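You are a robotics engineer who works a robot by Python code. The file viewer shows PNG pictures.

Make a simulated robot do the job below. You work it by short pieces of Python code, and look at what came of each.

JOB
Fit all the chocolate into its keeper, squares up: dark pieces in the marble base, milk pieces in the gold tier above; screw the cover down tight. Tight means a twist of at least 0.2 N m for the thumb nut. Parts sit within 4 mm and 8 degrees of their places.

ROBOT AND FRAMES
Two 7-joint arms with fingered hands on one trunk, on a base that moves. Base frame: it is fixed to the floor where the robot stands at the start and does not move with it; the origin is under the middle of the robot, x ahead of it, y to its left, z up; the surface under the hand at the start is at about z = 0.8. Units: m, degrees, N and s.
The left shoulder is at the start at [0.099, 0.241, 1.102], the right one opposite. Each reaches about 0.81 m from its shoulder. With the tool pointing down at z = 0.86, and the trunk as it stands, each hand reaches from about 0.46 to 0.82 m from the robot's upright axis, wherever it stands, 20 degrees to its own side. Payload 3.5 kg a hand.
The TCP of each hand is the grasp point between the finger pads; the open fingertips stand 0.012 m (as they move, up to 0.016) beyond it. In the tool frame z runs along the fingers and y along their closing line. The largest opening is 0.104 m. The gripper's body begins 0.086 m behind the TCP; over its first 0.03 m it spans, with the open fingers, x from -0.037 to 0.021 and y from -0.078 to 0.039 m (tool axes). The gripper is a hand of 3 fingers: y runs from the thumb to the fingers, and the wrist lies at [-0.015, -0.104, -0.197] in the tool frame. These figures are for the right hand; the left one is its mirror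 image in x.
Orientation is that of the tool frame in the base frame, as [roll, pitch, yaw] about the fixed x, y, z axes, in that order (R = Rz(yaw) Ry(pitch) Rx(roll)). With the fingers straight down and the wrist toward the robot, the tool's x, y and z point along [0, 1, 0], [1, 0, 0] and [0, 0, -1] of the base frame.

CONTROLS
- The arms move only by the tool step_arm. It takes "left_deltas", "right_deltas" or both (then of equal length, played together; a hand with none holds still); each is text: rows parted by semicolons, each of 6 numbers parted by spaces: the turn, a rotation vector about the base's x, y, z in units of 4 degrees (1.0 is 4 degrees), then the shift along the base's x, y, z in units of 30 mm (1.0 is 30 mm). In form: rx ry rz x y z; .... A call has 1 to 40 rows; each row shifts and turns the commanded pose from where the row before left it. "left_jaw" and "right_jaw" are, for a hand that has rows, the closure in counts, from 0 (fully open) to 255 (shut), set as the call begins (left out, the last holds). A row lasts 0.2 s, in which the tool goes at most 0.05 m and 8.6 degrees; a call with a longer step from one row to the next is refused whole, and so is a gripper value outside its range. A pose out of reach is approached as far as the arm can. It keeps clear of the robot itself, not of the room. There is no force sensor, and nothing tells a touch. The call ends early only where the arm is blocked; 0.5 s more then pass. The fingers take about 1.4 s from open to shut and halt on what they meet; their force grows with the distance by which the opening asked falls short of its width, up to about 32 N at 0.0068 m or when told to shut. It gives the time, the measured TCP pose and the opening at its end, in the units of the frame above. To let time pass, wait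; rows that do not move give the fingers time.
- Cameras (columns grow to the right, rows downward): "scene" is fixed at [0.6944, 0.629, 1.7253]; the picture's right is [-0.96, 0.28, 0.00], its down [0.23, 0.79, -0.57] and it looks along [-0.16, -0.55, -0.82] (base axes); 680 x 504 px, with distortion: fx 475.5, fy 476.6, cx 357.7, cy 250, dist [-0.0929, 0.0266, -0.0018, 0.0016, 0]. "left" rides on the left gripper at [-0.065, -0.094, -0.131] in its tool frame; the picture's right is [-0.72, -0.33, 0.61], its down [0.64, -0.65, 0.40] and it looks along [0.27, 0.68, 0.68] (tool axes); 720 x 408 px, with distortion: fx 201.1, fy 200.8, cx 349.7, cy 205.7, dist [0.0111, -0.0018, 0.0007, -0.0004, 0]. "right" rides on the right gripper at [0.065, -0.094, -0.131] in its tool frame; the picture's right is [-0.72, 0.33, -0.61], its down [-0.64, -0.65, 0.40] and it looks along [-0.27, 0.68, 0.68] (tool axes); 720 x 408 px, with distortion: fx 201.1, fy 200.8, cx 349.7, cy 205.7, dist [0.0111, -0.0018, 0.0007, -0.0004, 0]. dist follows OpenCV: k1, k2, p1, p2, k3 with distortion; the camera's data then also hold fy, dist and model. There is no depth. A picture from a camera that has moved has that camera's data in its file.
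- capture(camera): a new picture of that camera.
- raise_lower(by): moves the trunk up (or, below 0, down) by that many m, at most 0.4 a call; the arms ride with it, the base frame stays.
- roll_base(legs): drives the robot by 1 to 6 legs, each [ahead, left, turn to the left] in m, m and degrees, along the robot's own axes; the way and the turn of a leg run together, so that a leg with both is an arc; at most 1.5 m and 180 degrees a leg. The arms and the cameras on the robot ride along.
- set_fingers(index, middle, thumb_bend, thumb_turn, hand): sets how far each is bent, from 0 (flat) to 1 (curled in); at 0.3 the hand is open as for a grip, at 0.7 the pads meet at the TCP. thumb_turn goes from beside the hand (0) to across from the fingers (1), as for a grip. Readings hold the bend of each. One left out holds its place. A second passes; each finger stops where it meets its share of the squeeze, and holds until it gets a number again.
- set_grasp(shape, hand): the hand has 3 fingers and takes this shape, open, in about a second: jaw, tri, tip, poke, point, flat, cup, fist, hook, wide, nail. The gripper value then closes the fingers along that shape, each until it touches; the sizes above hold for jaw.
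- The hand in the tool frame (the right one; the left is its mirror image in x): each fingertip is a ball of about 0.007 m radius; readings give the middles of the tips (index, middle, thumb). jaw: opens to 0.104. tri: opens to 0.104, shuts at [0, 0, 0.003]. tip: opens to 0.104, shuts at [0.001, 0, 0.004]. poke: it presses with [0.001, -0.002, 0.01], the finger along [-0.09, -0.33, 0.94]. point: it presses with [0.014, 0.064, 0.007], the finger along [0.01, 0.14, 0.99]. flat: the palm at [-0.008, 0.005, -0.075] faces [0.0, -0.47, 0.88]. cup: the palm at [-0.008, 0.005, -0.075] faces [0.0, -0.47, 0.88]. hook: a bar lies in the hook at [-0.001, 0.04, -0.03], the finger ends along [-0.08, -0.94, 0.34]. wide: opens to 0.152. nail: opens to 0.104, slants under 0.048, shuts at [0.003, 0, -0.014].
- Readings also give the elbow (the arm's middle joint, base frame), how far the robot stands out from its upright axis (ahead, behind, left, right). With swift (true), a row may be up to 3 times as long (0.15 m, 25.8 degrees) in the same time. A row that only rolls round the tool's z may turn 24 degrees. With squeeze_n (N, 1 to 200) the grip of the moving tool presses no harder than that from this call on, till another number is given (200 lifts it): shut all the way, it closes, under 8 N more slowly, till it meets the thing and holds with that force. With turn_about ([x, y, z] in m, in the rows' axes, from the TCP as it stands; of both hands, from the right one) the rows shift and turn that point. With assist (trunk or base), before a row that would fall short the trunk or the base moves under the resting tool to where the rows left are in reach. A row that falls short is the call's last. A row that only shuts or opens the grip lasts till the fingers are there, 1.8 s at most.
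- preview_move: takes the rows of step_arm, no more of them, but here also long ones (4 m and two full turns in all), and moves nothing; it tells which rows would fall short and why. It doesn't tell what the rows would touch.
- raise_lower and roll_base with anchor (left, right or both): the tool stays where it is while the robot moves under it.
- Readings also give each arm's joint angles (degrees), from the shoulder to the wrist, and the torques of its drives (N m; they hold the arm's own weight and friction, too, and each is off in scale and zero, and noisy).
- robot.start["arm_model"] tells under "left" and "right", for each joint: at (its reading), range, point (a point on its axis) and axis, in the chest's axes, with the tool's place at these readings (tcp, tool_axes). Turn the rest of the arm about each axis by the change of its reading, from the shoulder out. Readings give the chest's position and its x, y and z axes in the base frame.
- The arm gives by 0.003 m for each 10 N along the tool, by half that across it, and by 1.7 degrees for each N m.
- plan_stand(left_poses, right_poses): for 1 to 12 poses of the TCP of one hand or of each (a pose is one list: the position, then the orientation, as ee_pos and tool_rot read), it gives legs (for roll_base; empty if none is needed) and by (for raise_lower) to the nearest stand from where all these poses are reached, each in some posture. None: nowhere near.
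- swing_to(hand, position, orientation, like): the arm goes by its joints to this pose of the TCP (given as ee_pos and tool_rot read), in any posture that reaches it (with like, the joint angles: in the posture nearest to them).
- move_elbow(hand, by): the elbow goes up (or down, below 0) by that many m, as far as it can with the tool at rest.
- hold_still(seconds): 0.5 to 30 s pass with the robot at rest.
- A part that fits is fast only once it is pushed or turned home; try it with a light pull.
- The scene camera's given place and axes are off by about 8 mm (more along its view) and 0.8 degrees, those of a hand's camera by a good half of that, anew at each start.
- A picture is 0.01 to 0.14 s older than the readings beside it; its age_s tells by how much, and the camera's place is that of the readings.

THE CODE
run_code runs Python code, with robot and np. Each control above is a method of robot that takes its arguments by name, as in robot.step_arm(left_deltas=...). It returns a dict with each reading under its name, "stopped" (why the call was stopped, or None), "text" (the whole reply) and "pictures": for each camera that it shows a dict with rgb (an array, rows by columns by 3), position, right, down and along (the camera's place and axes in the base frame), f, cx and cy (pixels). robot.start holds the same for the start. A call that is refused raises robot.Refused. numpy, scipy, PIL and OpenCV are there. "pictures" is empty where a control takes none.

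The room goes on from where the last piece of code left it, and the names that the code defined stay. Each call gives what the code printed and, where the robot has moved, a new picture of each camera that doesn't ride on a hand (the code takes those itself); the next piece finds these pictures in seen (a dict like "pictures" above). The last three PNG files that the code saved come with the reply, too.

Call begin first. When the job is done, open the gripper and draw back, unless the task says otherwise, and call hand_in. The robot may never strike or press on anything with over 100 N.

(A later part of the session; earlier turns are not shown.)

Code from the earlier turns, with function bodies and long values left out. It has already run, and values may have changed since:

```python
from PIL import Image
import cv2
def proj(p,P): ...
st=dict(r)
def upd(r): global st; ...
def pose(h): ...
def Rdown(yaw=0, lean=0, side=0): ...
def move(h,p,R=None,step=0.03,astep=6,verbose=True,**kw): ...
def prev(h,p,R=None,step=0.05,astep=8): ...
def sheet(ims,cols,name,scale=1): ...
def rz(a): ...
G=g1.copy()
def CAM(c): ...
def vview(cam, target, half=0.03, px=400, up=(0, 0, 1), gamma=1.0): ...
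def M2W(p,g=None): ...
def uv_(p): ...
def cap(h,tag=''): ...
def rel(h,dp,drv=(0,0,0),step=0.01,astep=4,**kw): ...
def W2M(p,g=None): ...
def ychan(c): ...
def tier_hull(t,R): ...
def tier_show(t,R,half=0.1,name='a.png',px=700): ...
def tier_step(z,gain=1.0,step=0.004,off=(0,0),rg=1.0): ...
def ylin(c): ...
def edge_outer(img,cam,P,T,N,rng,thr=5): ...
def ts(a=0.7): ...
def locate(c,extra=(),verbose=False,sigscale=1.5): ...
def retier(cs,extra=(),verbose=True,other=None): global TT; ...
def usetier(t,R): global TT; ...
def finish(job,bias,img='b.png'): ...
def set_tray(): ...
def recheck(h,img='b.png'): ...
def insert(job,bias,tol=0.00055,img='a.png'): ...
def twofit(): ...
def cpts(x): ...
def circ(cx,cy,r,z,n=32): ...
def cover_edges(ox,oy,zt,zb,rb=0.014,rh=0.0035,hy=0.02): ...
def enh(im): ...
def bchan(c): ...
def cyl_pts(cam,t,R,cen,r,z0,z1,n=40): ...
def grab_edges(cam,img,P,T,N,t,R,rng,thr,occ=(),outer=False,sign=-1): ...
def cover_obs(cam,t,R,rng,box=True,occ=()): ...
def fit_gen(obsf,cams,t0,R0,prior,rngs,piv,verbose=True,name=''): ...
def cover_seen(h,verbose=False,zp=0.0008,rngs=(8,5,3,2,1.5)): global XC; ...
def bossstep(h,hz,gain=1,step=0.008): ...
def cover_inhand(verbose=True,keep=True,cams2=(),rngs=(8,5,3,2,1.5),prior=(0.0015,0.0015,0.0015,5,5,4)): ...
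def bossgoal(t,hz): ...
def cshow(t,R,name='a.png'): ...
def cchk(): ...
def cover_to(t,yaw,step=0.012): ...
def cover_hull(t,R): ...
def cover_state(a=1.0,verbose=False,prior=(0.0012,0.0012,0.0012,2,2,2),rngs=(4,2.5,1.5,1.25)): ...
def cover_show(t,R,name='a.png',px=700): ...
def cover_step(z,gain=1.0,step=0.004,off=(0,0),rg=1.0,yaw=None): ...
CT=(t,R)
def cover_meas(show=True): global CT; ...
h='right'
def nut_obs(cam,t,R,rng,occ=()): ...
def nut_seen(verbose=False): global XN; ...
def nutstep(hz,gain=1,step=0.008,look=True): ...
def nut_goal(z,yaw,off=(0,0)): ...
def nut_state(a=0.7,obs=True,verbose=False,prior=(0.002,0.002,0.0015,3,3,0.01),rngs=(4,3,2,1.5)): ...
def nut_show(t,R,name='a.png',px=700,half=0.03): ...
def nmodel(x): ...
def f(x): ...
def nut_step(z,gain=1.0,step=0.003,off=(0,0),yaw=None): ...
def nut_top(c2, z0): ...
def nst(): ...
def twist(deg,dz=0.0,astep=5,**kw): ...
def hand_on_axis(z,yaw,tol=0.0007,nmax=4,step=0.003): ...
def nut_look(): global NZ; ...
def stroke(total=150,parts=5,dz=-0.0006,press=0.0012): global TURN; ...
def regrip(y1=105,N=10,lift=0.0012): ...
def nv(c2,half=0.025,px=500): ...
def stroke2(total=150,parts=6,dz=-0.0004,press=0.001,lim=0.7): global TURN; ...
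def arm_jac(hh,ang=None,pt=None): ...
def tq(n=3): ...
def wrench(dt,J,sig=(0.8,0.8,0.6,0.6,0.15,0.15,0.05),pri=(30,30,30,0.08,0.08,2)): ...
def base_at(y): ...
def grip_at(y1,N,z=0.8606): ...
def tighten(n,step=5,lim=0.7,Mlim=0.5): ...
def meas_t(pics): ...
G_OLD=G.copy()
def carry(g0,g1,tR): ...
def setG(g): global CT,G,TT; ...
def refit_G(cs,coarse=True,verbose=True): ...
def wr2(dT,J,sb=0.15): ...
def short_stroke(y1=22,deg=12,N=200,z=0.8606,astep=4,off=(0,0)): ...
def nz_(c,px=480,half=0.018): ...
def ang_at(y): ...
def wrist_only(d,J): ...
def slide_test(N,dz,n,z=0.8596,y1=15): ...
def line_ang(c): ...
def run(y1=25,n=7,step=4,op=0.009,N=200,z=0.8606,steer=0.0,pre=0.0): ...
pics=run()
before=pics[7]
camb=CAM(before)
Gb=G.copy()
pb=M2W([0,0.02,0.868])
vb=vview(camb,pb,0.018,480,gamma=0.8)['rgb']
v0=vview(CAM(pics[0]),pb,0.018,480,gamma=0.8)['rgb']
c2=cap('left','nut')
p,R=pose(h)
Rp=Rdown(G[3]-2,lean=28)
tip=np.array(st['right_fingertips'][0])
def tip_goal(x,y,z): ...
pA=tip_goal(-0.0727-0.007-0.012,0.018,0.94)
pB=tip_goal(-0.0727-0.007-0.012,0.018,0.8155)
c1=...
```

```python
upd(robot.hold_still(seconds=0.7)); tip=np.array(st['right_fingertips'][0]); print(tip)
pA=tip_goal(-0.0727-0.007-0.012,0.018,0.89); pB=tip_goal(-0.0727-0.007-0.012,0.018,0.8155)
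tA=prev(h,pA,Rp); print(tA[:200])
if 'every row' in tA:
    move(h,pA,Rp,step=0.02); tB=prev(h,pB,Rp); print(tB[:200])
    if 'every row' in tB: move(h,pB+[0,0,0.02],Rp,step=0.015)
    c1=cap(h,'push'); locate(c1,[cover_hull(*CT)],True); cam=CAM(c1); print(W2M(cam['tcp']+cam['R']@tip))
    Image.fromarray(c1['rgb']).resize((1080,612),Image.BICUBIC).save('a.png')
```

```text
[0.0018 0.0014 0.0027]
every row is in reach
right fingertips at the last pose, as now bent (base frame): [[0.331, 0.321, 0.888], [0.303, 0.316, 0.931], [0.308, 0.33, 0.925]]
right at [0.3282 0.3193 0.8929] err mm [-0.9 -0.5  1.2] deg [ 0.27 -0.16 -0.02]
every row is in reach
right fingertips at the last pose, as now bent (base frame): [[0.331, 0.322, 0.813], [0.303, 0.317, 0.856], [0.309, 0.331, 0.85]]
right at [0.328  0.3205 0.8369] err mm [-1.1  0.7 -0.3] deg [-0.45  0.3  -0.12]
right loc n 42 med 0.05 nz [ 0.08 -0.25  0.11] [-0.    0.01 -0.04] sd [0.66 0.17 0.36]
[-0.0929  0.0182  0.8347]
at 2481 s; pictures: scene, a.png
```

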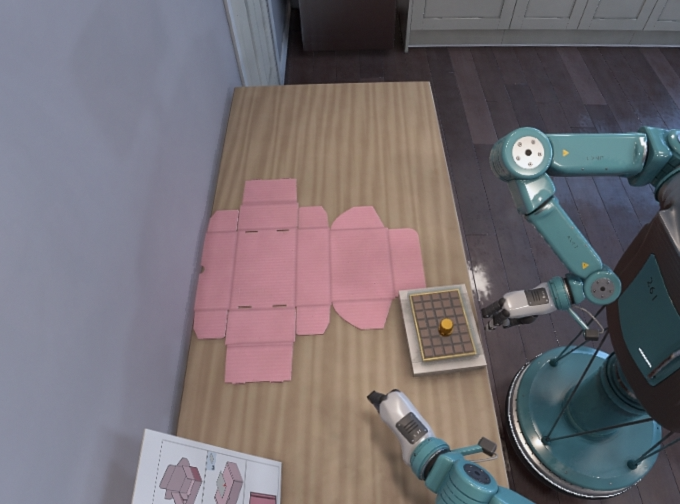

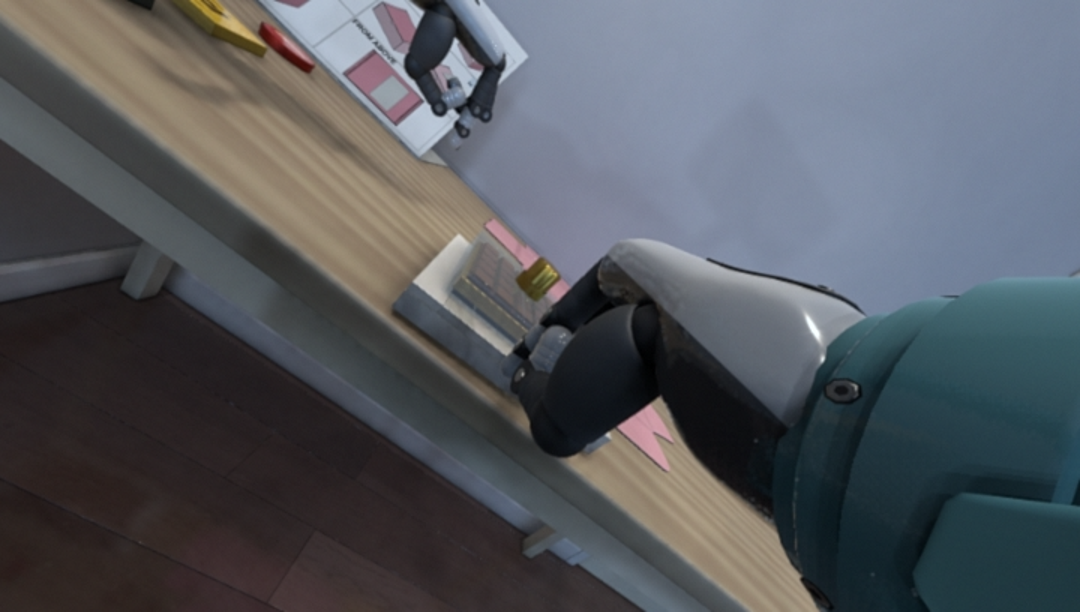

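```python
move(h,pB,Rp,step=0.008)
ux=rz(G_OLD[3]+2)[:,0]
rel(h,ux*0.012,step=0.004)
def look_G():
    c1=cap(h,'push'); c2=cap('left','push'); refit_G([c1,c2],coarse=False,verbose=False); cam=CAM(c1)
    print('    tip',np.round(W2M(cam['tcp']+cam['R']@np.array(st['right_fingertips'][0]))*1e3,1),'n',c1['loc']['n'],c2['loc']['n'],'med %.2f %.2f'%(c1['loc']['med'],c2['loc']['med']),st['right_fingertips'][0])
    return rz(G_OLD[3])[:2,:2].T@(G[:2]-G_OLD[:2])
d=look_G()
for k in range(6):
    rel(h,ux*0.002,step=0.002); d=look_G()
    if d[0]>-0.006: break
```

```text
right at [0.3288 0.3193 0.817 ] err mm [-0.3 -0.5 -0.2] deg [ 0.02  0.1  -0.22]
G [ 0.4197  0.2882  0.8258 -9.6617] moved [-12.   -0.9] turn 4.48
    tip [-80.6  18.2 813.6] n 40 47 med 0.02 0.05 [0.0023, 0.0, 0.003]
G [ 0.4197  0.2876  0.8258 -9.6337] moved [-11.8  -1.5] turn 4.51
    tip [-80.1  17.7 813.2] n 40 41 med 0.02 0.04 [0.0019, -0.0011, 0.0032]
G [ 0.4199  0.2883  0.8258 -9.6945] moved [-11.8  -0.8] turn 4.45
    tip [-79.6  20.  813.7] n 40 43 med 0.02 0.06 [0.0038, -0.002, 0.0017]
G [ 0.4197  0.2874  0.8258 -9.5904] moved [-11.8  -1.8] turn 4.55
    tip [-80.8  19.8 813.6] n 40 44 med 0.03 0.07 [0.0035, -0.0037, 0.0023]
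G [ 0.4191  0.2875  0.8258 -9.6785] moved [-12.4  -1.8] turn 4.47
    tip [-79.2  19.  814.1] n 40 42 med 0.02 0.09 [0.0031, -0.004, 0.0015]
G [ 0.4186  0.288   0.8258 -9.5866] moved [-12.9  -1.4] turn 4.56
    tip [-79.1  19.3 813.7] n 40 41 med 0.03 0.06 [0.0031, -0.004, 0.0015]
G [ 0.4187  0.2884  0.8258 -9.6219] moved [-12.9  -1. ] turn 4.52
    tip [-80.5  19.8 815.8] n 40 40 med 0.02 0.08 [0.0039, -0.0066, -0.0015]
at 2487 s; pictures: scene
```

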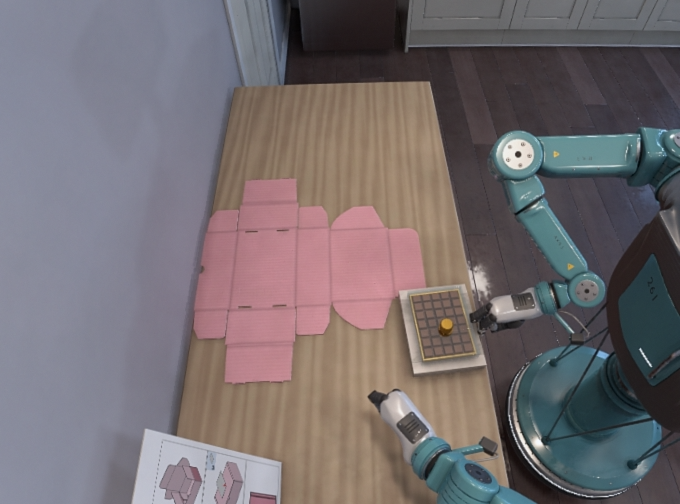

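```python
T=tq(3); J,_=arm_jac('right',pt=np.array([0,0,-0.003]))
rel(h,-ux*0.016,step=0.004); Tb=tq(3); x,s,r=wrench(T-Tb,J,sig=(0.5,0.5,0.5,0.5,0.05,0.05,0.05)); print(np.round(x,2),np.round(s,2),np.round(T-Tb,2))
d=look_G()
```

```text
[ 9.75  1.32 -4.34  0.    0.02  0.07] [1.36 0.68 1.02 0.08 0.08 0.14] [ 1.41  0.62  0.76 -2.68 -0.66  0.29  0.09]
G [ 0.4198  0.2887  0.8258 -9.6594] moved [-12.   -0.4] turn 4.49
    tip [-84.3  19.3 812.5] n 40 43 med 0.05 0.05 [0.0025, -0.0012, 0.0028]
at 2491 s; pictures: scene
```

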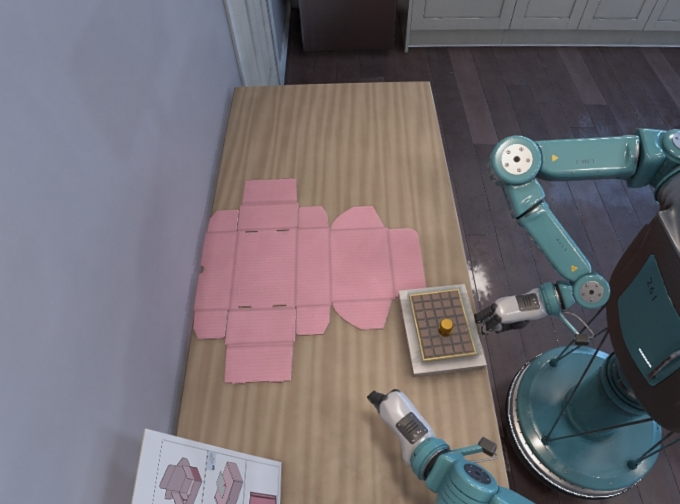

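```python
rel(h,ux*0.016+[0,0,-0.001],step=0.004)
for k in range(10):
    rel(h,ux*0.002,step=0.002); T=tq(1); J,_=arm_jac('right',pt=np.array([0,0,-0.003])); x,s,r=wrench(T-Tb,J,sig=(0.5,0.5,0.5,0.5,0.05,0.05,0.05)); print('F',np.round(x[:3],1)); d=look_G()
    if d[0]>-0.005 or np.linalg.norm(x[:3])>20 or st['right_fingertips'][0][1]<-0.016: break
```

```text
F [15.4 -3.5 -3.7]
G [ 0.4205  0.2875  0.8258 -9.9008] moved [-11.   -1.5] turn 4.24
    tip [-79.9  19.5 813.4] n 40 36 med 0.02 0.05 [0.0027, -0.0051, 0.0006]
F [ 8.3 -3.3 -0.2]
G [  0.4198   0.2857   0.8258 -10.3064] moved [-11.2  -3.4] turn 3.84
    tip [-63.2  18.8 814.8] n 25 23 med 0.91 0.71 [0.0013, 0.0061, 0.0025]
F [ 1.4 -0.3 -0.9]
G [  0.4203   0.285    0.8258 -10.959 ] moved [-10.6  -3.9] turn 3.19
    tip [-65.8  19.2 811.3] n 29 23 med 0.58 0.40 [0.003, -0.0014, 0.0017]
F [ 2.7 -0.5 -0.2]
G [  0.4203   0.2858   0.8258 -11.8803] moved [-10.8  -3.2] turn 2.26
    tip [-63.7  17.8 811.5] n 31 23 med 0.11 0.09 [0.003, -0.0014, 0.0017]
F [ 6.3 -1.5 -2.5]
G [  0.42     0.2854   0.8258 -12.1241] moved [-10.9  -3.6] turn 2.02
    tip [-65.7  17.2 811.7] n 28 24 med 0.02 0.03 [0.0024, -0.0033, 0.0021]
F [ 9.3 -2.7 -2.1]
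G [  0.42     0.2853   0.8258 -12.1658] moved [-11.   -3.7] turn 1.98
    tip [-63.6  17.4 812.2] n 28 24 med 0.02 0.03 [0.0028, -0.0018, 0.002]
F [14.8 -1.6 -3.5]
G [  0.4205   0.2854   0.8258 -12.0931] moved [-10.4  -3.5] turn 2.05
    tip [-64.6  18.2 811.6] n 30 24 med 0.02 0.03 [0.0032, -0.003, 0.0019]
F [13.8 -3.9 -2.3]
G [  0.4202   0.2863   0.8258 -12.8194] moved [-11.   -2.7] turn 1.33
    tip [-60.1  16.7 811.4] n 27 24 med 0.08 0.04 [0.0018, -0.001, 0.0027]
F [12.2 -4.4  0.8]
G [  0.4178   0.286    0.8258 -13.4441] moved [-13.3  -3.6] turn 0.70
    tip [-53.3  17.6 811.4] n 26 25 med 0.05 0.05 [0.0026, 0.0018, 0.0032]
F [11.9 -3.9  0.4]
G [  0.4158   0.2867   0.8258 -13.8144] moved [-15.4  -3.4] turn 0.33
    tip [-50.2  16.9 812.6] n 26 24 med 0.03 0.03 [0.002, 0.0011, 0.0021]
at 2505 s; pictures: scene
```

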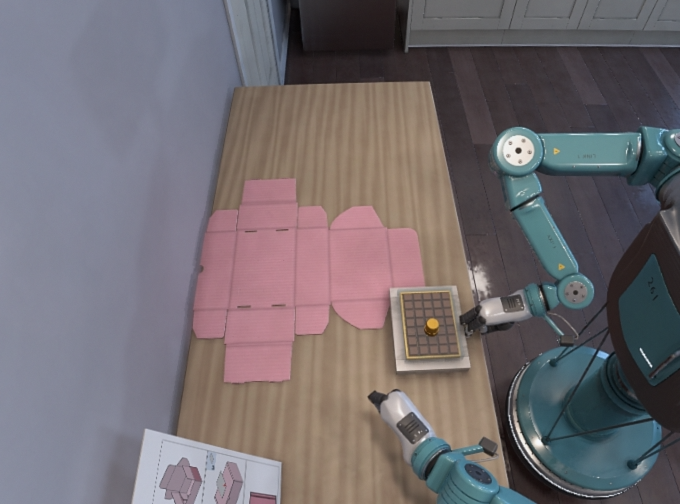

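```python
rel(h,-ux*0.02,step=0.005); rel(h,[0,0,0.075],step=0.015)
g=G_OLD.copy(); g[:2]+=ux[:2]*0.012; setG(g)
c1=cap(h,'push'); c2=cap('left','push'); refit_G([c1,c2])
sc=robot.capture(camera='scene')['pictures']['scene']['rgb']; s0=robot.start['pictures']['scene']['rgb']
def crop(a): return np.array(Image.fromarray(a[160:400,180:500]).resize((960,720),Image.BICUBIC))
def pink(a): a=a.astype(float); return ((a[...,0]-a[...,1]>35)&(a[...,2]-a[...,1]>5))
ov=np.stack([pink(s0)*255,pink(sc)*255,pink(sc)*255],-1).astype(np.uint8)
Image.fromarray(np.hstack([crop(sc),crop(ov)])).save('a.png')
sheet([vview(CAM(c2),M2W([0.03,0,0.81]),0.13,700,gamma=0.8)['rgb'],vview(CAM(c1),M2W([0.0,-0.03,0.81]),0.13,700,gamma=0.8)['rgb']],2,'b.png')
```

```text
[[2328.7461    0.       -0.0025   -0.0025]
 [2291.4578    0.       -0.0025   -0.001 ]
 [2289.8749    0.        0.002    -0.004 ]
 [2286.5713   -1.       -0.0025   -0.0025]]
right loc n 66 med 0.03 nz [ 0.89 -0.09  0.19] [-0.04  0.03 -0.01] sd [0.41 0.27 0.34]
left loc n 63 med 0.05 nz [-0.94  0.16 -0.43] [ 0.02 -0.05  0.01] sd [0.26 0.31 0.31]
G [  0.4448   0.2795   0.8258 -13.9727] moved [14.5 -3.2] turn 0.17
at 2508 s; pictures: scene, a.png, b.png
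```

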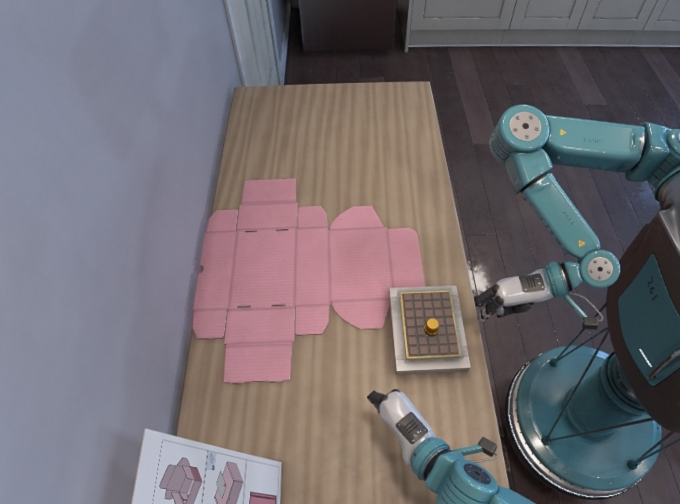

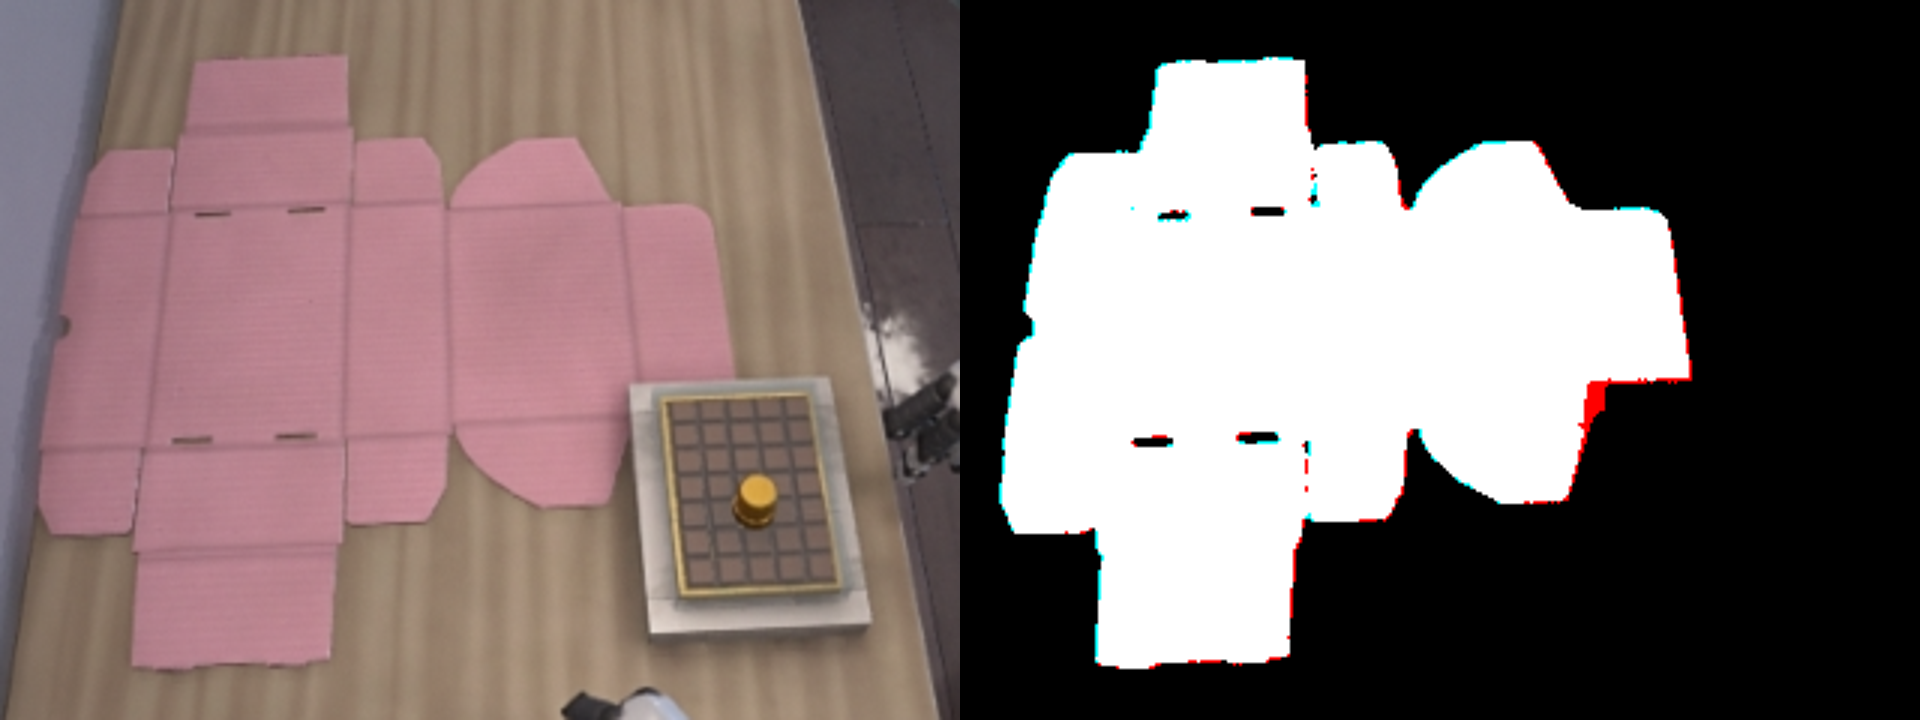

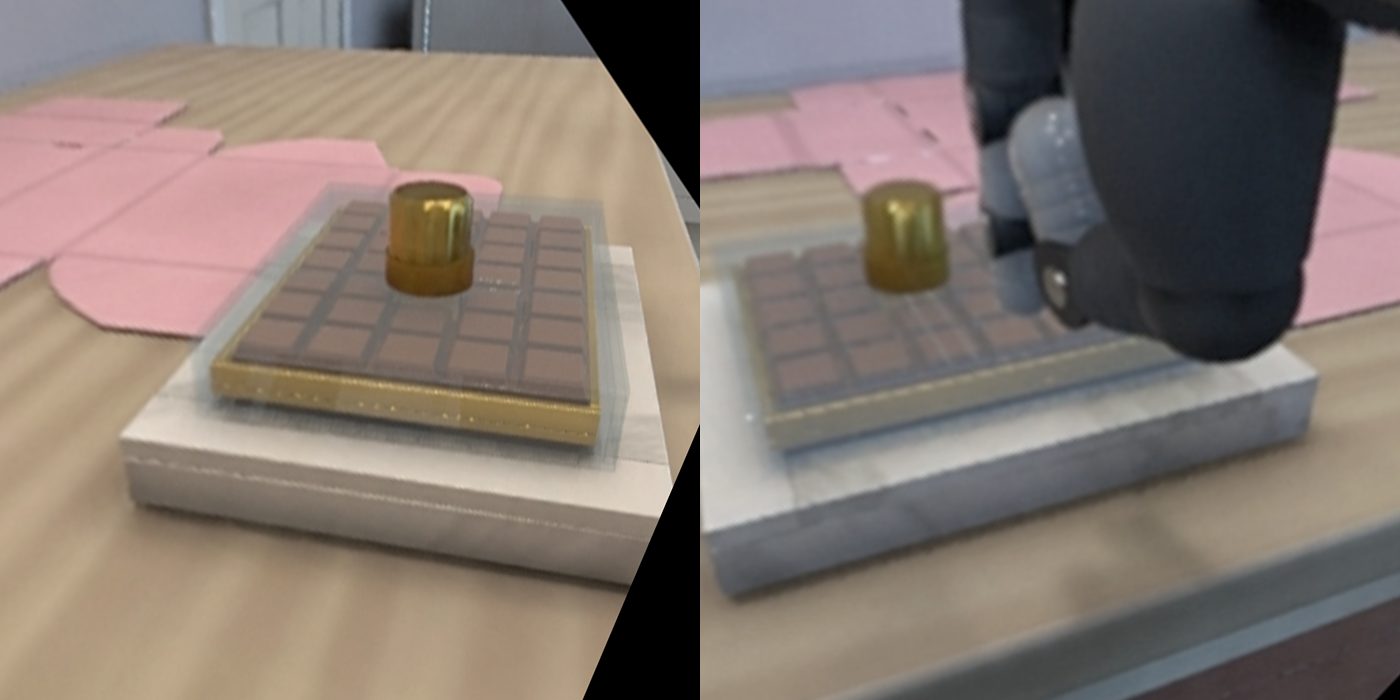

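```python
p,R=pose(h); Rq=Rdown(G[3]); pT=M2W([0.02,0.0,0.945])
move(h,p+[0.01,0,0.015],None,step=0.01,verbose=False)
pm=M2W([-0.05,0.0,0.935]); t=prev(h,pm,Rq); print(t[:120])
if 'every row' in t:
    move(h,pm,Rq,step=0.015); move(h,pT,Rq,step=0.02)
    upd(robot.set_grasp(shape='hook',hand='right')); upd(robot.hold_still(seconds=0.7)); print(st['right_fingertips'],st['right_bend'])
    upd(robot.set_fingers(index=0.45,middle=0.45,hand='right')); upd(robot.hold_still(seconds=0.7)); print(st['right_fingertips'],st['right_bend'])
    c1=cap(h,'push'); c2=cap('left','push')
    sheet([vview(CAM(c2),M2W([0.03,0,0.93]),0.13,600,gamma=0.8)['rgb'],vview(CAM(c1),pose(h)[0],0.1,600,gamma=0.8)['rgb']],2,'b.png')
```

```text
every row is in reach
right fingertips at the last pose, as now bent (base frame): [[0.394, 0.293, 0.931], [0.389, 0.283
right at [0.3947 0.2901 0.9322] err mm [-1.6 -1.5 -2.8] deg [ 0.27 -0.17 -0.03]
right at [0.4624 0.277  0.9474] err mm [-1.8  2.3  2.4] deg [-0.17  0.15  0.07]
[[0.0073, 0.0342, -0.0163], [-0.0112, 0.0368, -0.0112], [0.0506, 0.0487, -0.0414]] [0.59, 0.53, 0.74, 0.13]
[[0.0059, 0.0378, 0.0042], [-0.0113, 0.0387, 0.004], [0.0506, 0.0487, -0.0414]] [0.47, 0.45, 0.35, 0.16]
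at 2515 s; pictures: scene, b.png
```

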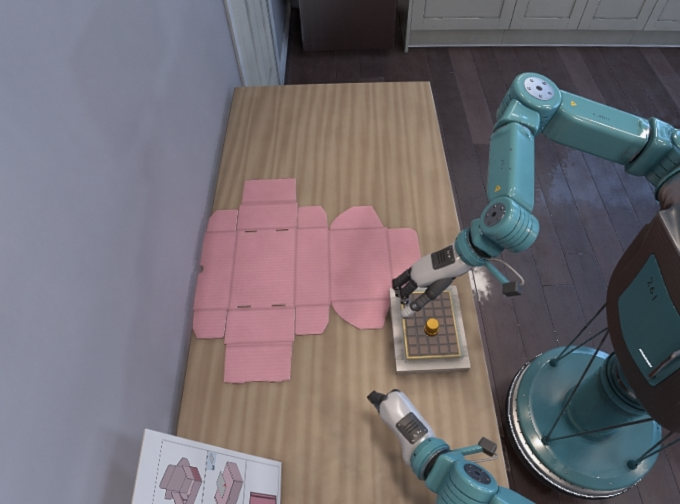

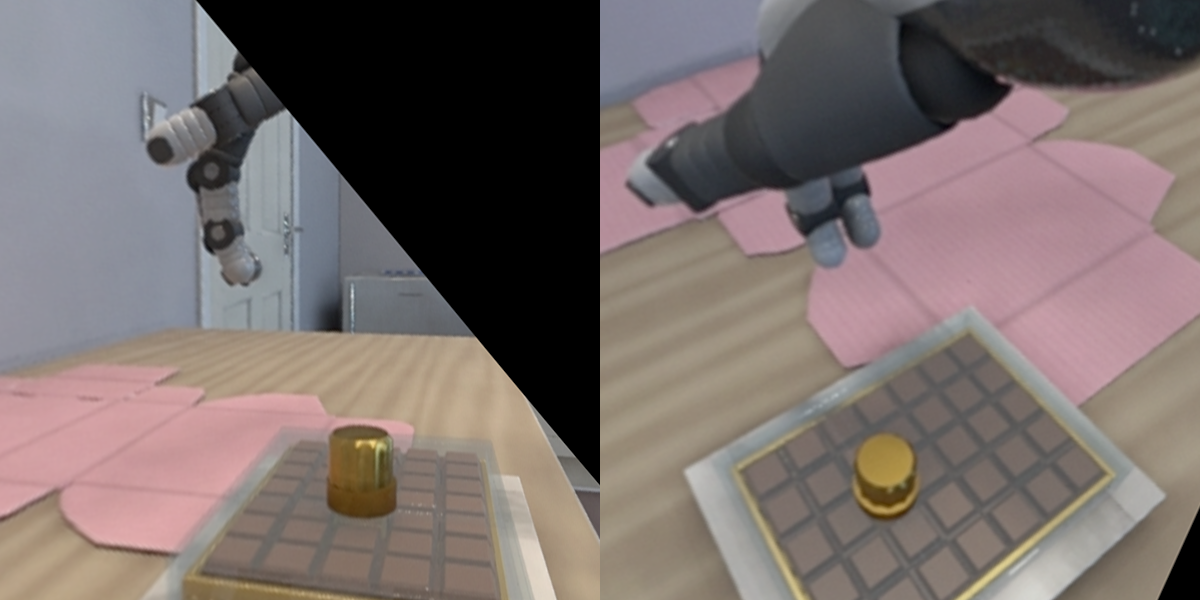

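```python
Rq=Rdown(G[3],lean=-12); tips=np.array(st['right_fingertips'][:2]); tm=tips.mean(0)
def tg(x,y,z): return M2W([x,y,z])-Rq@tm
p1=tg(0.0727+0.007+0.008,0.0,0.93); p2=tg(0.0727+0.007+0.008,0.0,0.8155)
t=prev(h,p1,Rq); print(t[:60])
if 'every row' in t:
    move(h,p1,Rq,step=0.015); t=prev(h,p2,Rq); print(t[:200])
    if 'every row' in t:
        move(h,p2+[0,0,0.018],Rq,step=0.012)
        c1=cap(h,'push'); c2=cap('left','push'); locate(c1,[cover_hull(*CT)],True); cam=CAM(c1); print(np.round(W2M(cam['tcp']+np.array(st['right_fingertips'])@cam['R'].T)*1e3,1))
        sheet([vview(CAM(c2),M2W([0.04,0,0.865]),0.09,700,gamma=0.8)['rgb'],vview(CAM(c1),pose(h)[0],0.1,700,gamma=0.8)['rgb']],2,'b.png')
```

```text
every row is in reach
right fingertips at the last pose, as 
right at [0.4944 0.2678 0.9416] err mm [-0.7 -2.  -0.4] deg [ 0.1  -0.02 -0.03]
every row is in reach
right fingertips at the last pose, as now bent (base frame): [[0.535, 0.267, 0.816], [0.53, 0.251, 0.816], [0.564, 0.306, 0.859]]
right at [0.4956 0.2695 0.8461] err mm [ 0.5 -0.3  0.6] deg [ 0.07 -0.12 -0.03]
right loc n 48 med 0.06 nz [ 0.72  0.52 -0.1 ] [ 0.01 -0.   -0.08] sd [0.13 0.09 0.23]
[[ 91.    9.7 833.2]
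 [ 89.3  -8.1 834.1]
 [108.6  53.7 876.5]]
at 2519 s; pictures: scene, b.png
```

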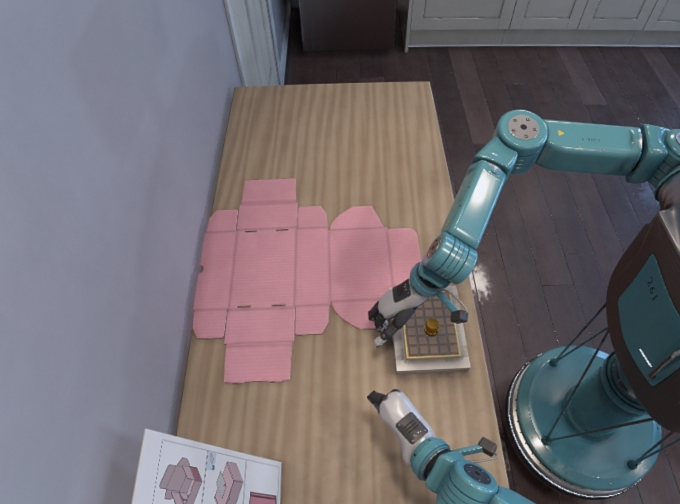

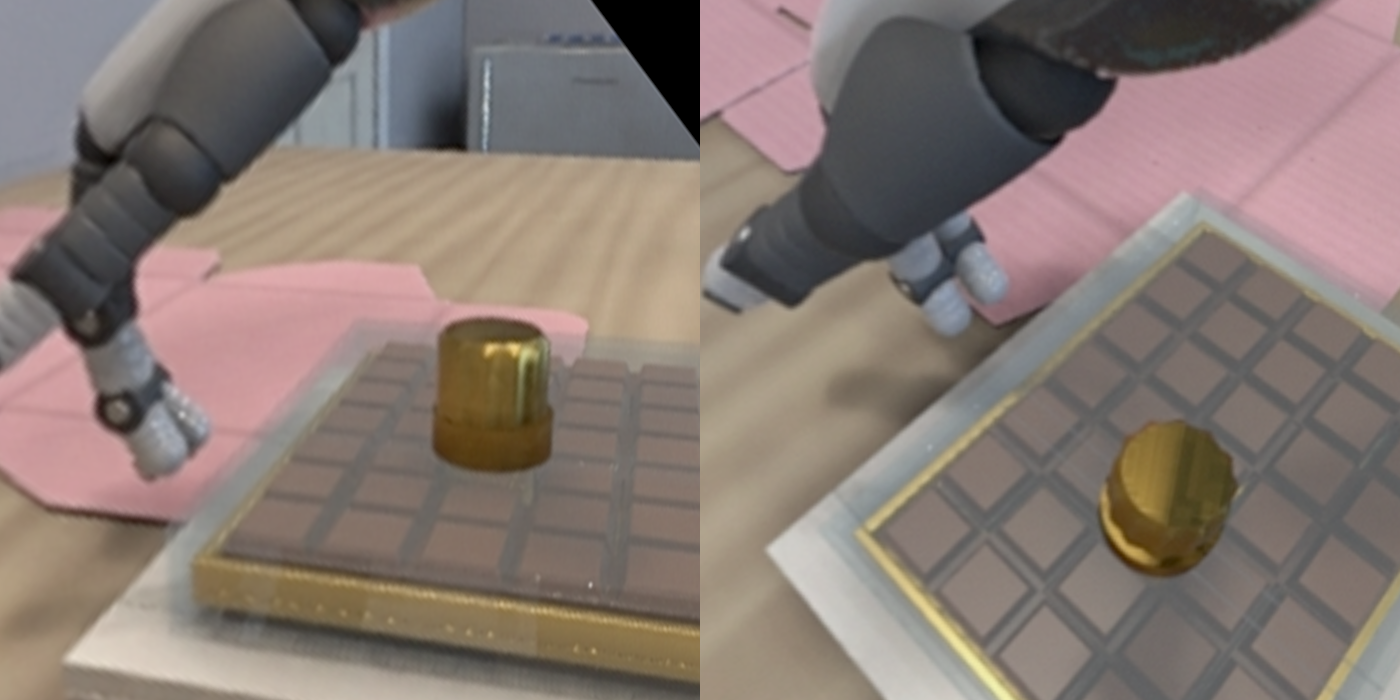

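```python
rel(h,[0,0,-0.018],step=0.006); Tb=tq(2)
dirv=rz(G_OLD[3])@np.array([-14.5,3.2,0]); dirv/=np.linalg.norm(dirv); ux=rz(G[3])[:,0]
rel(h,-ux*0.010,step=0.004)
def look_G():
    c1=cap(h,'push'); c2=cap('left','push'); refit_G([c1,c2],coarse=True,verbose=False); cam=CAM(c1)
    tp=W2M(cam['tcp']+np.array(st['right_fingertips'][:2])@cam['R'].T)*1e3
    print('    tips',np.round(tp,1).tolist(),'n',c1['loc']['n'],c2['loc']['n'],'med %.2f %.2f'%(c1['loc']['med'],c2['loc']['med']))
    return rz(G_OLD[3])[:2,:2].T@(G[:2]-G_OLD[:2]),tp
import io,contextlib
for k in range(5):
    rel(h,dirv*0.003,step=0.002); T=tq(1); J,_=arm_jac('right',pt=np.array([0.04,0,-0.003])); x,s,r=wrench(T-Tb,J,sig=(0.5,0.5,0.5,0.5,0.05,0.05,0.05))
    b=io.StringIO()
    with contextlib.redirect_stdout(b): d,tp=look_G()
    print('F',np.round(x[:3],1),' | '.join(b.getvalue().splitlines()[-2:]))
    if d[0]<0.004 or np.linalg.norm(x[:3])>24 or tp[:,0].min()<76: break
```

```text
F [-4.  1. -0.] G [  0.4599   0.276    0.8258 -13.8351] moved [30.  -2.9] turn 0.31 |     tips [[61.5, 8.2, 817.0], [63.6, -7.3, 816.7]] n 34 33 med 0.05 0.07
at 2523 s; pictures: scene
```

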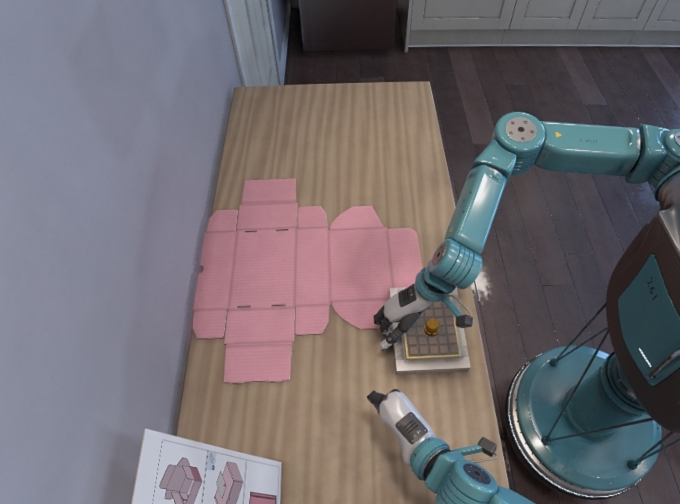

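```python
setG(np.r_[0.4448,0.2795,G[2],-13.97,G[4:]])
def look_G():
    p,R=pose(h); tp=W2M(p+np.array(st['right_fingertips'][:2])@R.T); dx=tp[:,0].min()-0.0790
    if dx<-0.001: g=G.copy(); g[:2]+=rz(G[3])[:2,0]*dx; setG(g)
    c1=cap(h,'push'); c2=cap('left','push'); refit_G([c1,c2],coarse=False,verbose=False); cam=CAM(c1)
    tp=W2M(cam['tcp']+np.array(st['right_fingertips'][:2])@cam['R'].T)*1e3
    print('    tips',np.round(tp,1).tolist(),'n',c1['loc']['n'],c2['loc']['n'],'med %.2f %.2f'%(c1['loc']['med'],c2['loc']['med']))
    return rz(G_OLD[3])[:2,:2].T@(G[:2]-G_OLD[:2]),tp
d,tp=look_G()
for k in range(5):
    if d[0]<0.004 or tp[:,0].min()<76: break
    rel(h,dirv*0.0025,step=0.002); T=tq(1); J,_=arm_jac('right',pt=np.array([0.04,0,-0.003])); x,s,r=wrench(T-Tb,J,sig=(0.5,0.5,0.5,0.5,0.05,0.05,0.05))
    print('F',np.round(x[:3],1)); d,tp=look_G()
    if np.linalg.norm(x[:3])>24: break
```

```text
G [  0.4452   0.2797   0.8258 -13.9363] moved [14.9 -3. ] turn 0.21
    tips [[77.4, 8.3, 815.9], [79.6, -7.2, 815.6]] n 44 63 med 0.08 0.05
F [-11.1   2.7  -0.3]
G [  0.445    0.2803   0.8258 -13.9355] moved [14.5 -2.5] turn 0.21
    tips [[77.8, 7.7, 816.7], [78.2, -5.5, 816.7]] n 43 61 med 0.07 0.04
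F [-10.4  -0.4  -0.6]
G [  0.4419   0.2797   0.8258 -14.4043] moved [11.7 -3.8] turn -0.26
    tips [[78.3, 9.0, 815.2], [78.8, -6.6, 816.2]] n 44 62 med 0.08 0.05
F [-4.5  1.4 -0.7]
G [  0.441    0.2792   0.8258 -14.8237] moved [10.9 -4.5] turn -0.68
    tips [[79.2, 15.1, 813.8], [79.4, -7.1, 816.3]] n 45 62 med 0.08 0.03
F [-7.1  3.6  0. ]
G [  0.4378   0.279    0.8258 -15.5036] moved [ 7.9 -5.5] turn -1.36
    tips [[77.9, 22.5, 814.8], [77.6, 2.7, 816.2]] n 45 60 med 0.08 0.05
F [-11.   -0.1  -1. ]
G [  0.4364   0.2793   0.8258 -15.7804] moved [ 6.4 -5.6] turn -1.64
    tips [[77.7, 16.7, 814.7], [77.8, 4.0, 815.8]] n 45 59 med 0.08 0.05
at 2530 s; pictures: scene
```

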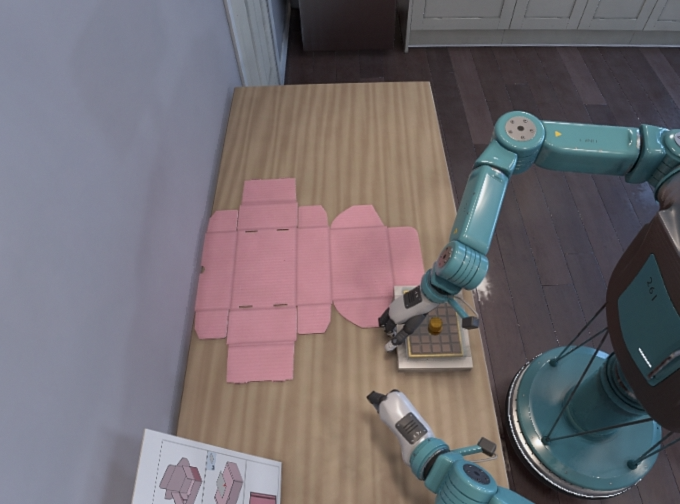

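```python
for k in range(3):
    if d[0]<0.002 or tp[:,0].min()<76: break
    rel(h,dirv*0.002,step=0.002); T=tq(1); J,_=arm_jac('right',pt=np.array([0.04,0,-0.003])); x,s,r=wrench(T-Tb,J,sig=(0.5,0.5,0.5,0.5,0.05,0.05,0.05))
    print('F',np.round(x[:3],1)); d,tp=look_G()
    if np.linalg.norm(x[:3])>24: break
rel(h,ux*0.016,step=0.004); rel(h,[0,0,0.09],step=0.015)
c1=cap(h,'push'); c2=cap('left','push'); refit_G([c1,c2],coarse=False)
sc=robot.capture(camera='scene')['pictures']['scene']['rgb']
ov=np.stack([pink(s0)*255,pink(sc)*255,pink(sc)*255],-1).astype(np.uint8)
Image.fromarray(np.hstack([crop(sc),crop(ov)])).save('a.png')
sheet([vview(CAM(c2),M2W([0.03,0,0.81]),0.13,700,gamma=0.8)['rgb'],vview(CAM(c1),M2W([0.04,-0.06,0.81]),0.08,700,gamma=0.8)['rgb']],2,'b.png')
```

```text
F [-13.7   0.3   1.5]
G [  0.437    0.2798   0.8258 -15.7479] moved [ 6.9 -4.9] turn -1.60
    tips [[78.4, 20.1, 815.3], [78.7, 4.2, 814.8]] n 45 59 med 0.08 0.05
F [-8.4  1.5 -1.7]
G [  0.4324   0.2802   0.8258 -15.9295] moved [ 2.4 -5.6] turn -1.78
    tips [[76.9, 20.1, 816.1], [78.2, 5.2, 817.1]] n 44 56 med 0.08 0.04
F [-11.   2.  -1.]
G [  0.4323   0.2798   0.8258 -15.9272] moved [ 2.3 -6. ] turn -1.78
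    tips [[78.4, 20.9, 815.7], [78.0, 5.3, 816.9]] n 45 55 med 0.07 0.04
right loc n 86 med 0.05 nz [ 0.21  0.4  -0.04] [ 0.1  -0.01 -0.02] sd [0.34 0.28 0.23]
left loc n 56 med 0.04 nz [-0.31 -0.49  1.05] [-0.03 -0.04  0.02] sd [0.28 0.39 0.39]
G [  0.4322   0.2802   0.8258 -16.0607] moved [ 2.1 -5.6] turn -1.92
at 2537 s; pictures: scene, a.png, b.png
```

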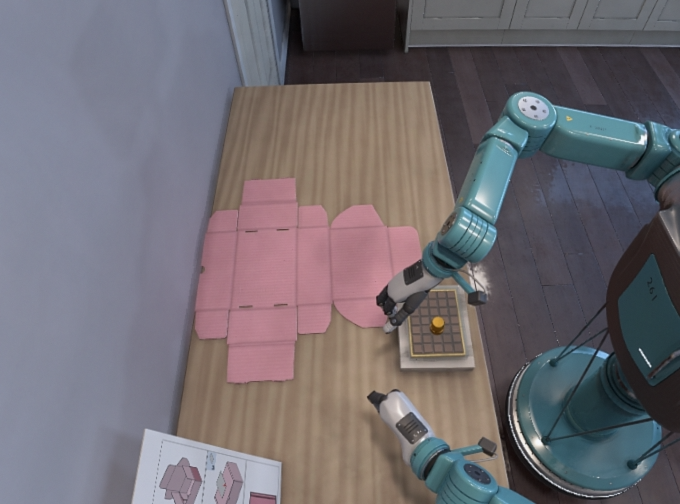

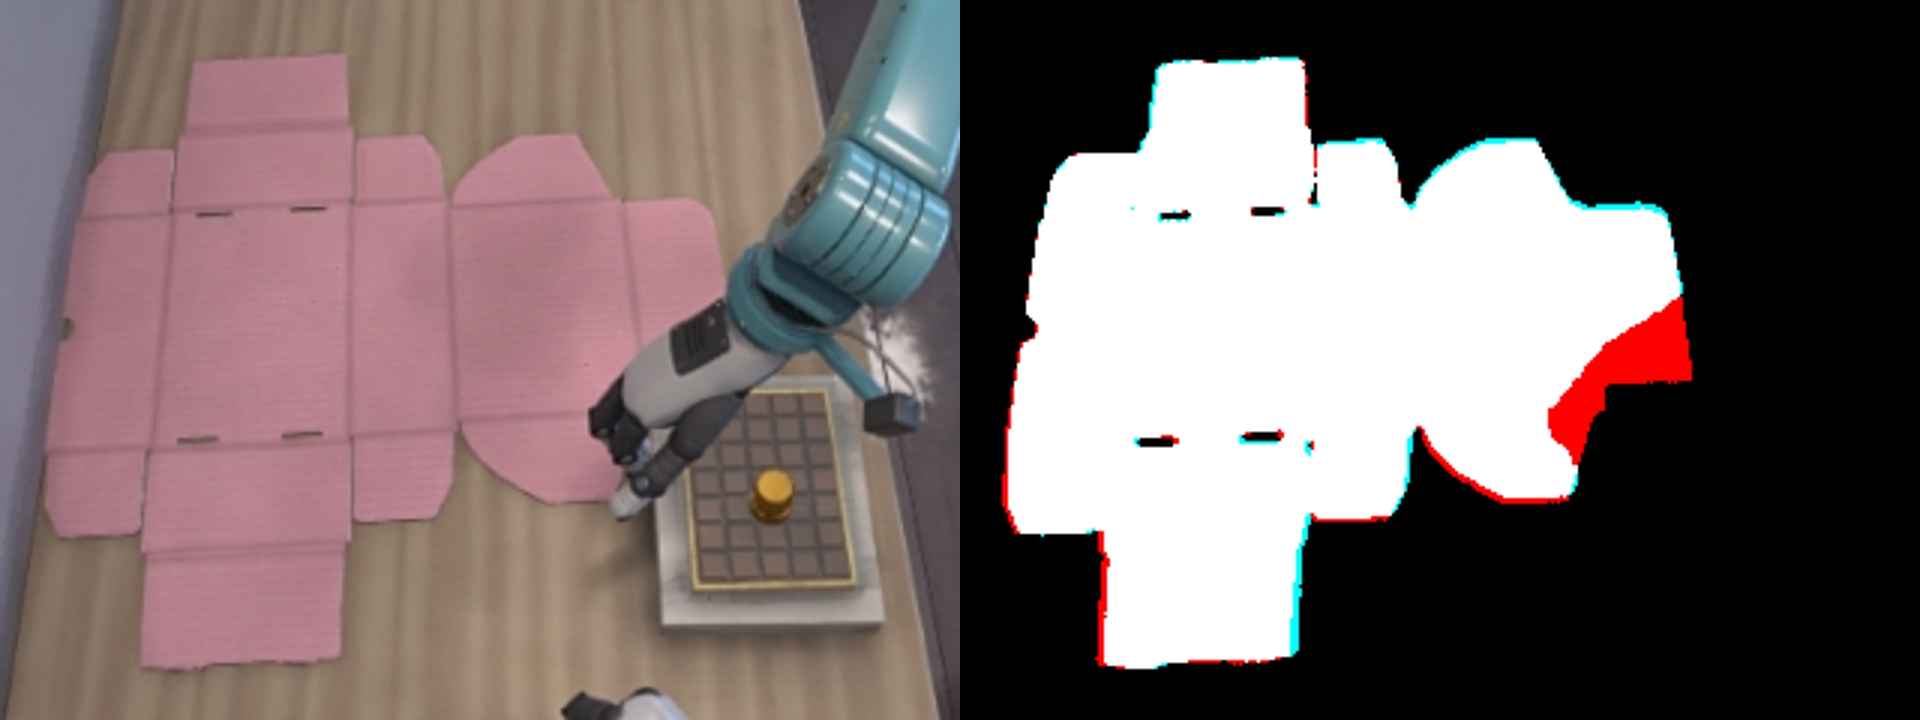

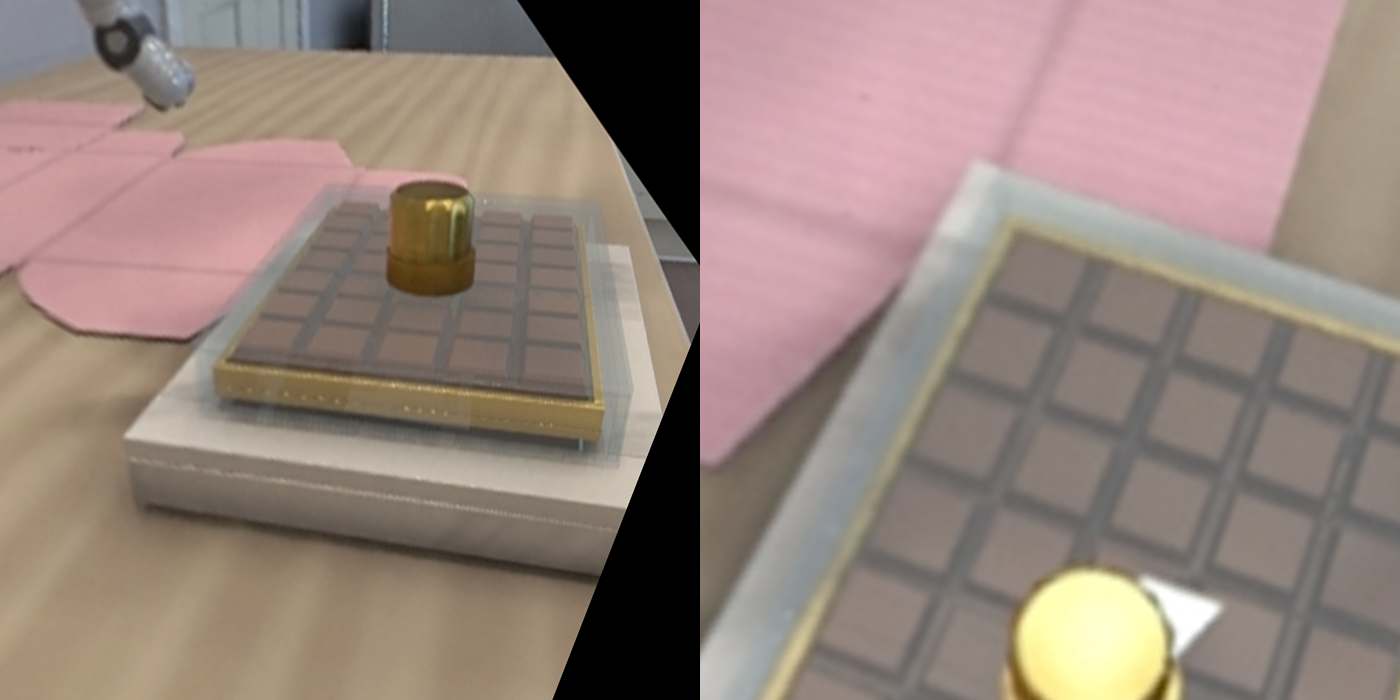

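```python
upd(robot.set_grasp(shape='jaw',hand='right')) if pose(h)[0][2]>0.915 else None
p,R=pose(h); move(h,[p[0],p[1],0.96],None,step=0.015,verbose=False); upd(robot.set_grasp(shape='jaw',hand='right'))
cs=cover_meas(show=False); c1,c2=cs
cp=W2M(CAM(c2)['position'])-[0,0.02,0]; az=np.degrees(np.arctan2(cp[0],cp[1]))
cpb=(camb['position']-[Gb[0],Gb[1],0])@rz(Gb[3])-[0,0.02,0]; azb=np.degrees(np.arctan2(cpb[0],cpb[1]))
la=line_ang(c2); print('line now %.1f (%.0f), view azimuth %.1f; when tightened 40.0, azimuth %.1f'%(la[0],la[1],az,azb))
# top view of the tier's pieces, rectified at their top
def topview(c,z,px=6):
    xs=np.arange(-80*px,80*px)/px/1e3; ys=np.arange(-100*px,100*px)/px/1e3; X,Y=np.meshgrid(xs[::-1],ys[::-1],indexing='ij')
    uv=proj(CAM(c),M2W(np.c_[X.ravel(),Y.ravel(),np.full(X.size,z)])).reshape(*X.shape,2).astype(np.float32)
    return cv2.remap(c['rgb'],uv[...,0],uv[...,1],cv2.INTER_CUBIC)
Image.fromarray(topview(c1,0.843)).save('a.png')
sheet([vb,nz_(c2)],2,'b.png')
```

```text
right loc n 87 med 0.07 nz [-0.13 -0.09 -1.04] [ 0.02 -0.01 -0.01] sd [0.23 0.23 0.27]
left loc n 56 med 0.05 nz [-0.21 -0.51  0.95] [-0.03  0.    0.01] sd [0.21 0.3  0.27]
    fit n [86, 28, 128, 25] med 0.24 change [-0.09 -1.33 -0.42 -0.13  0.38 -0.14] sd [0.08 0.23 0.13 0.09 0.17 0.06]
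cover [ -0.64  -1.46 825.56] [0.41 0.38 0.62]
line now 33.2 (24), view azimuth -7.2; when tightened 40.0, azimuth 0.5
at 2542 s; pictures: scene, a.png, b.png
```

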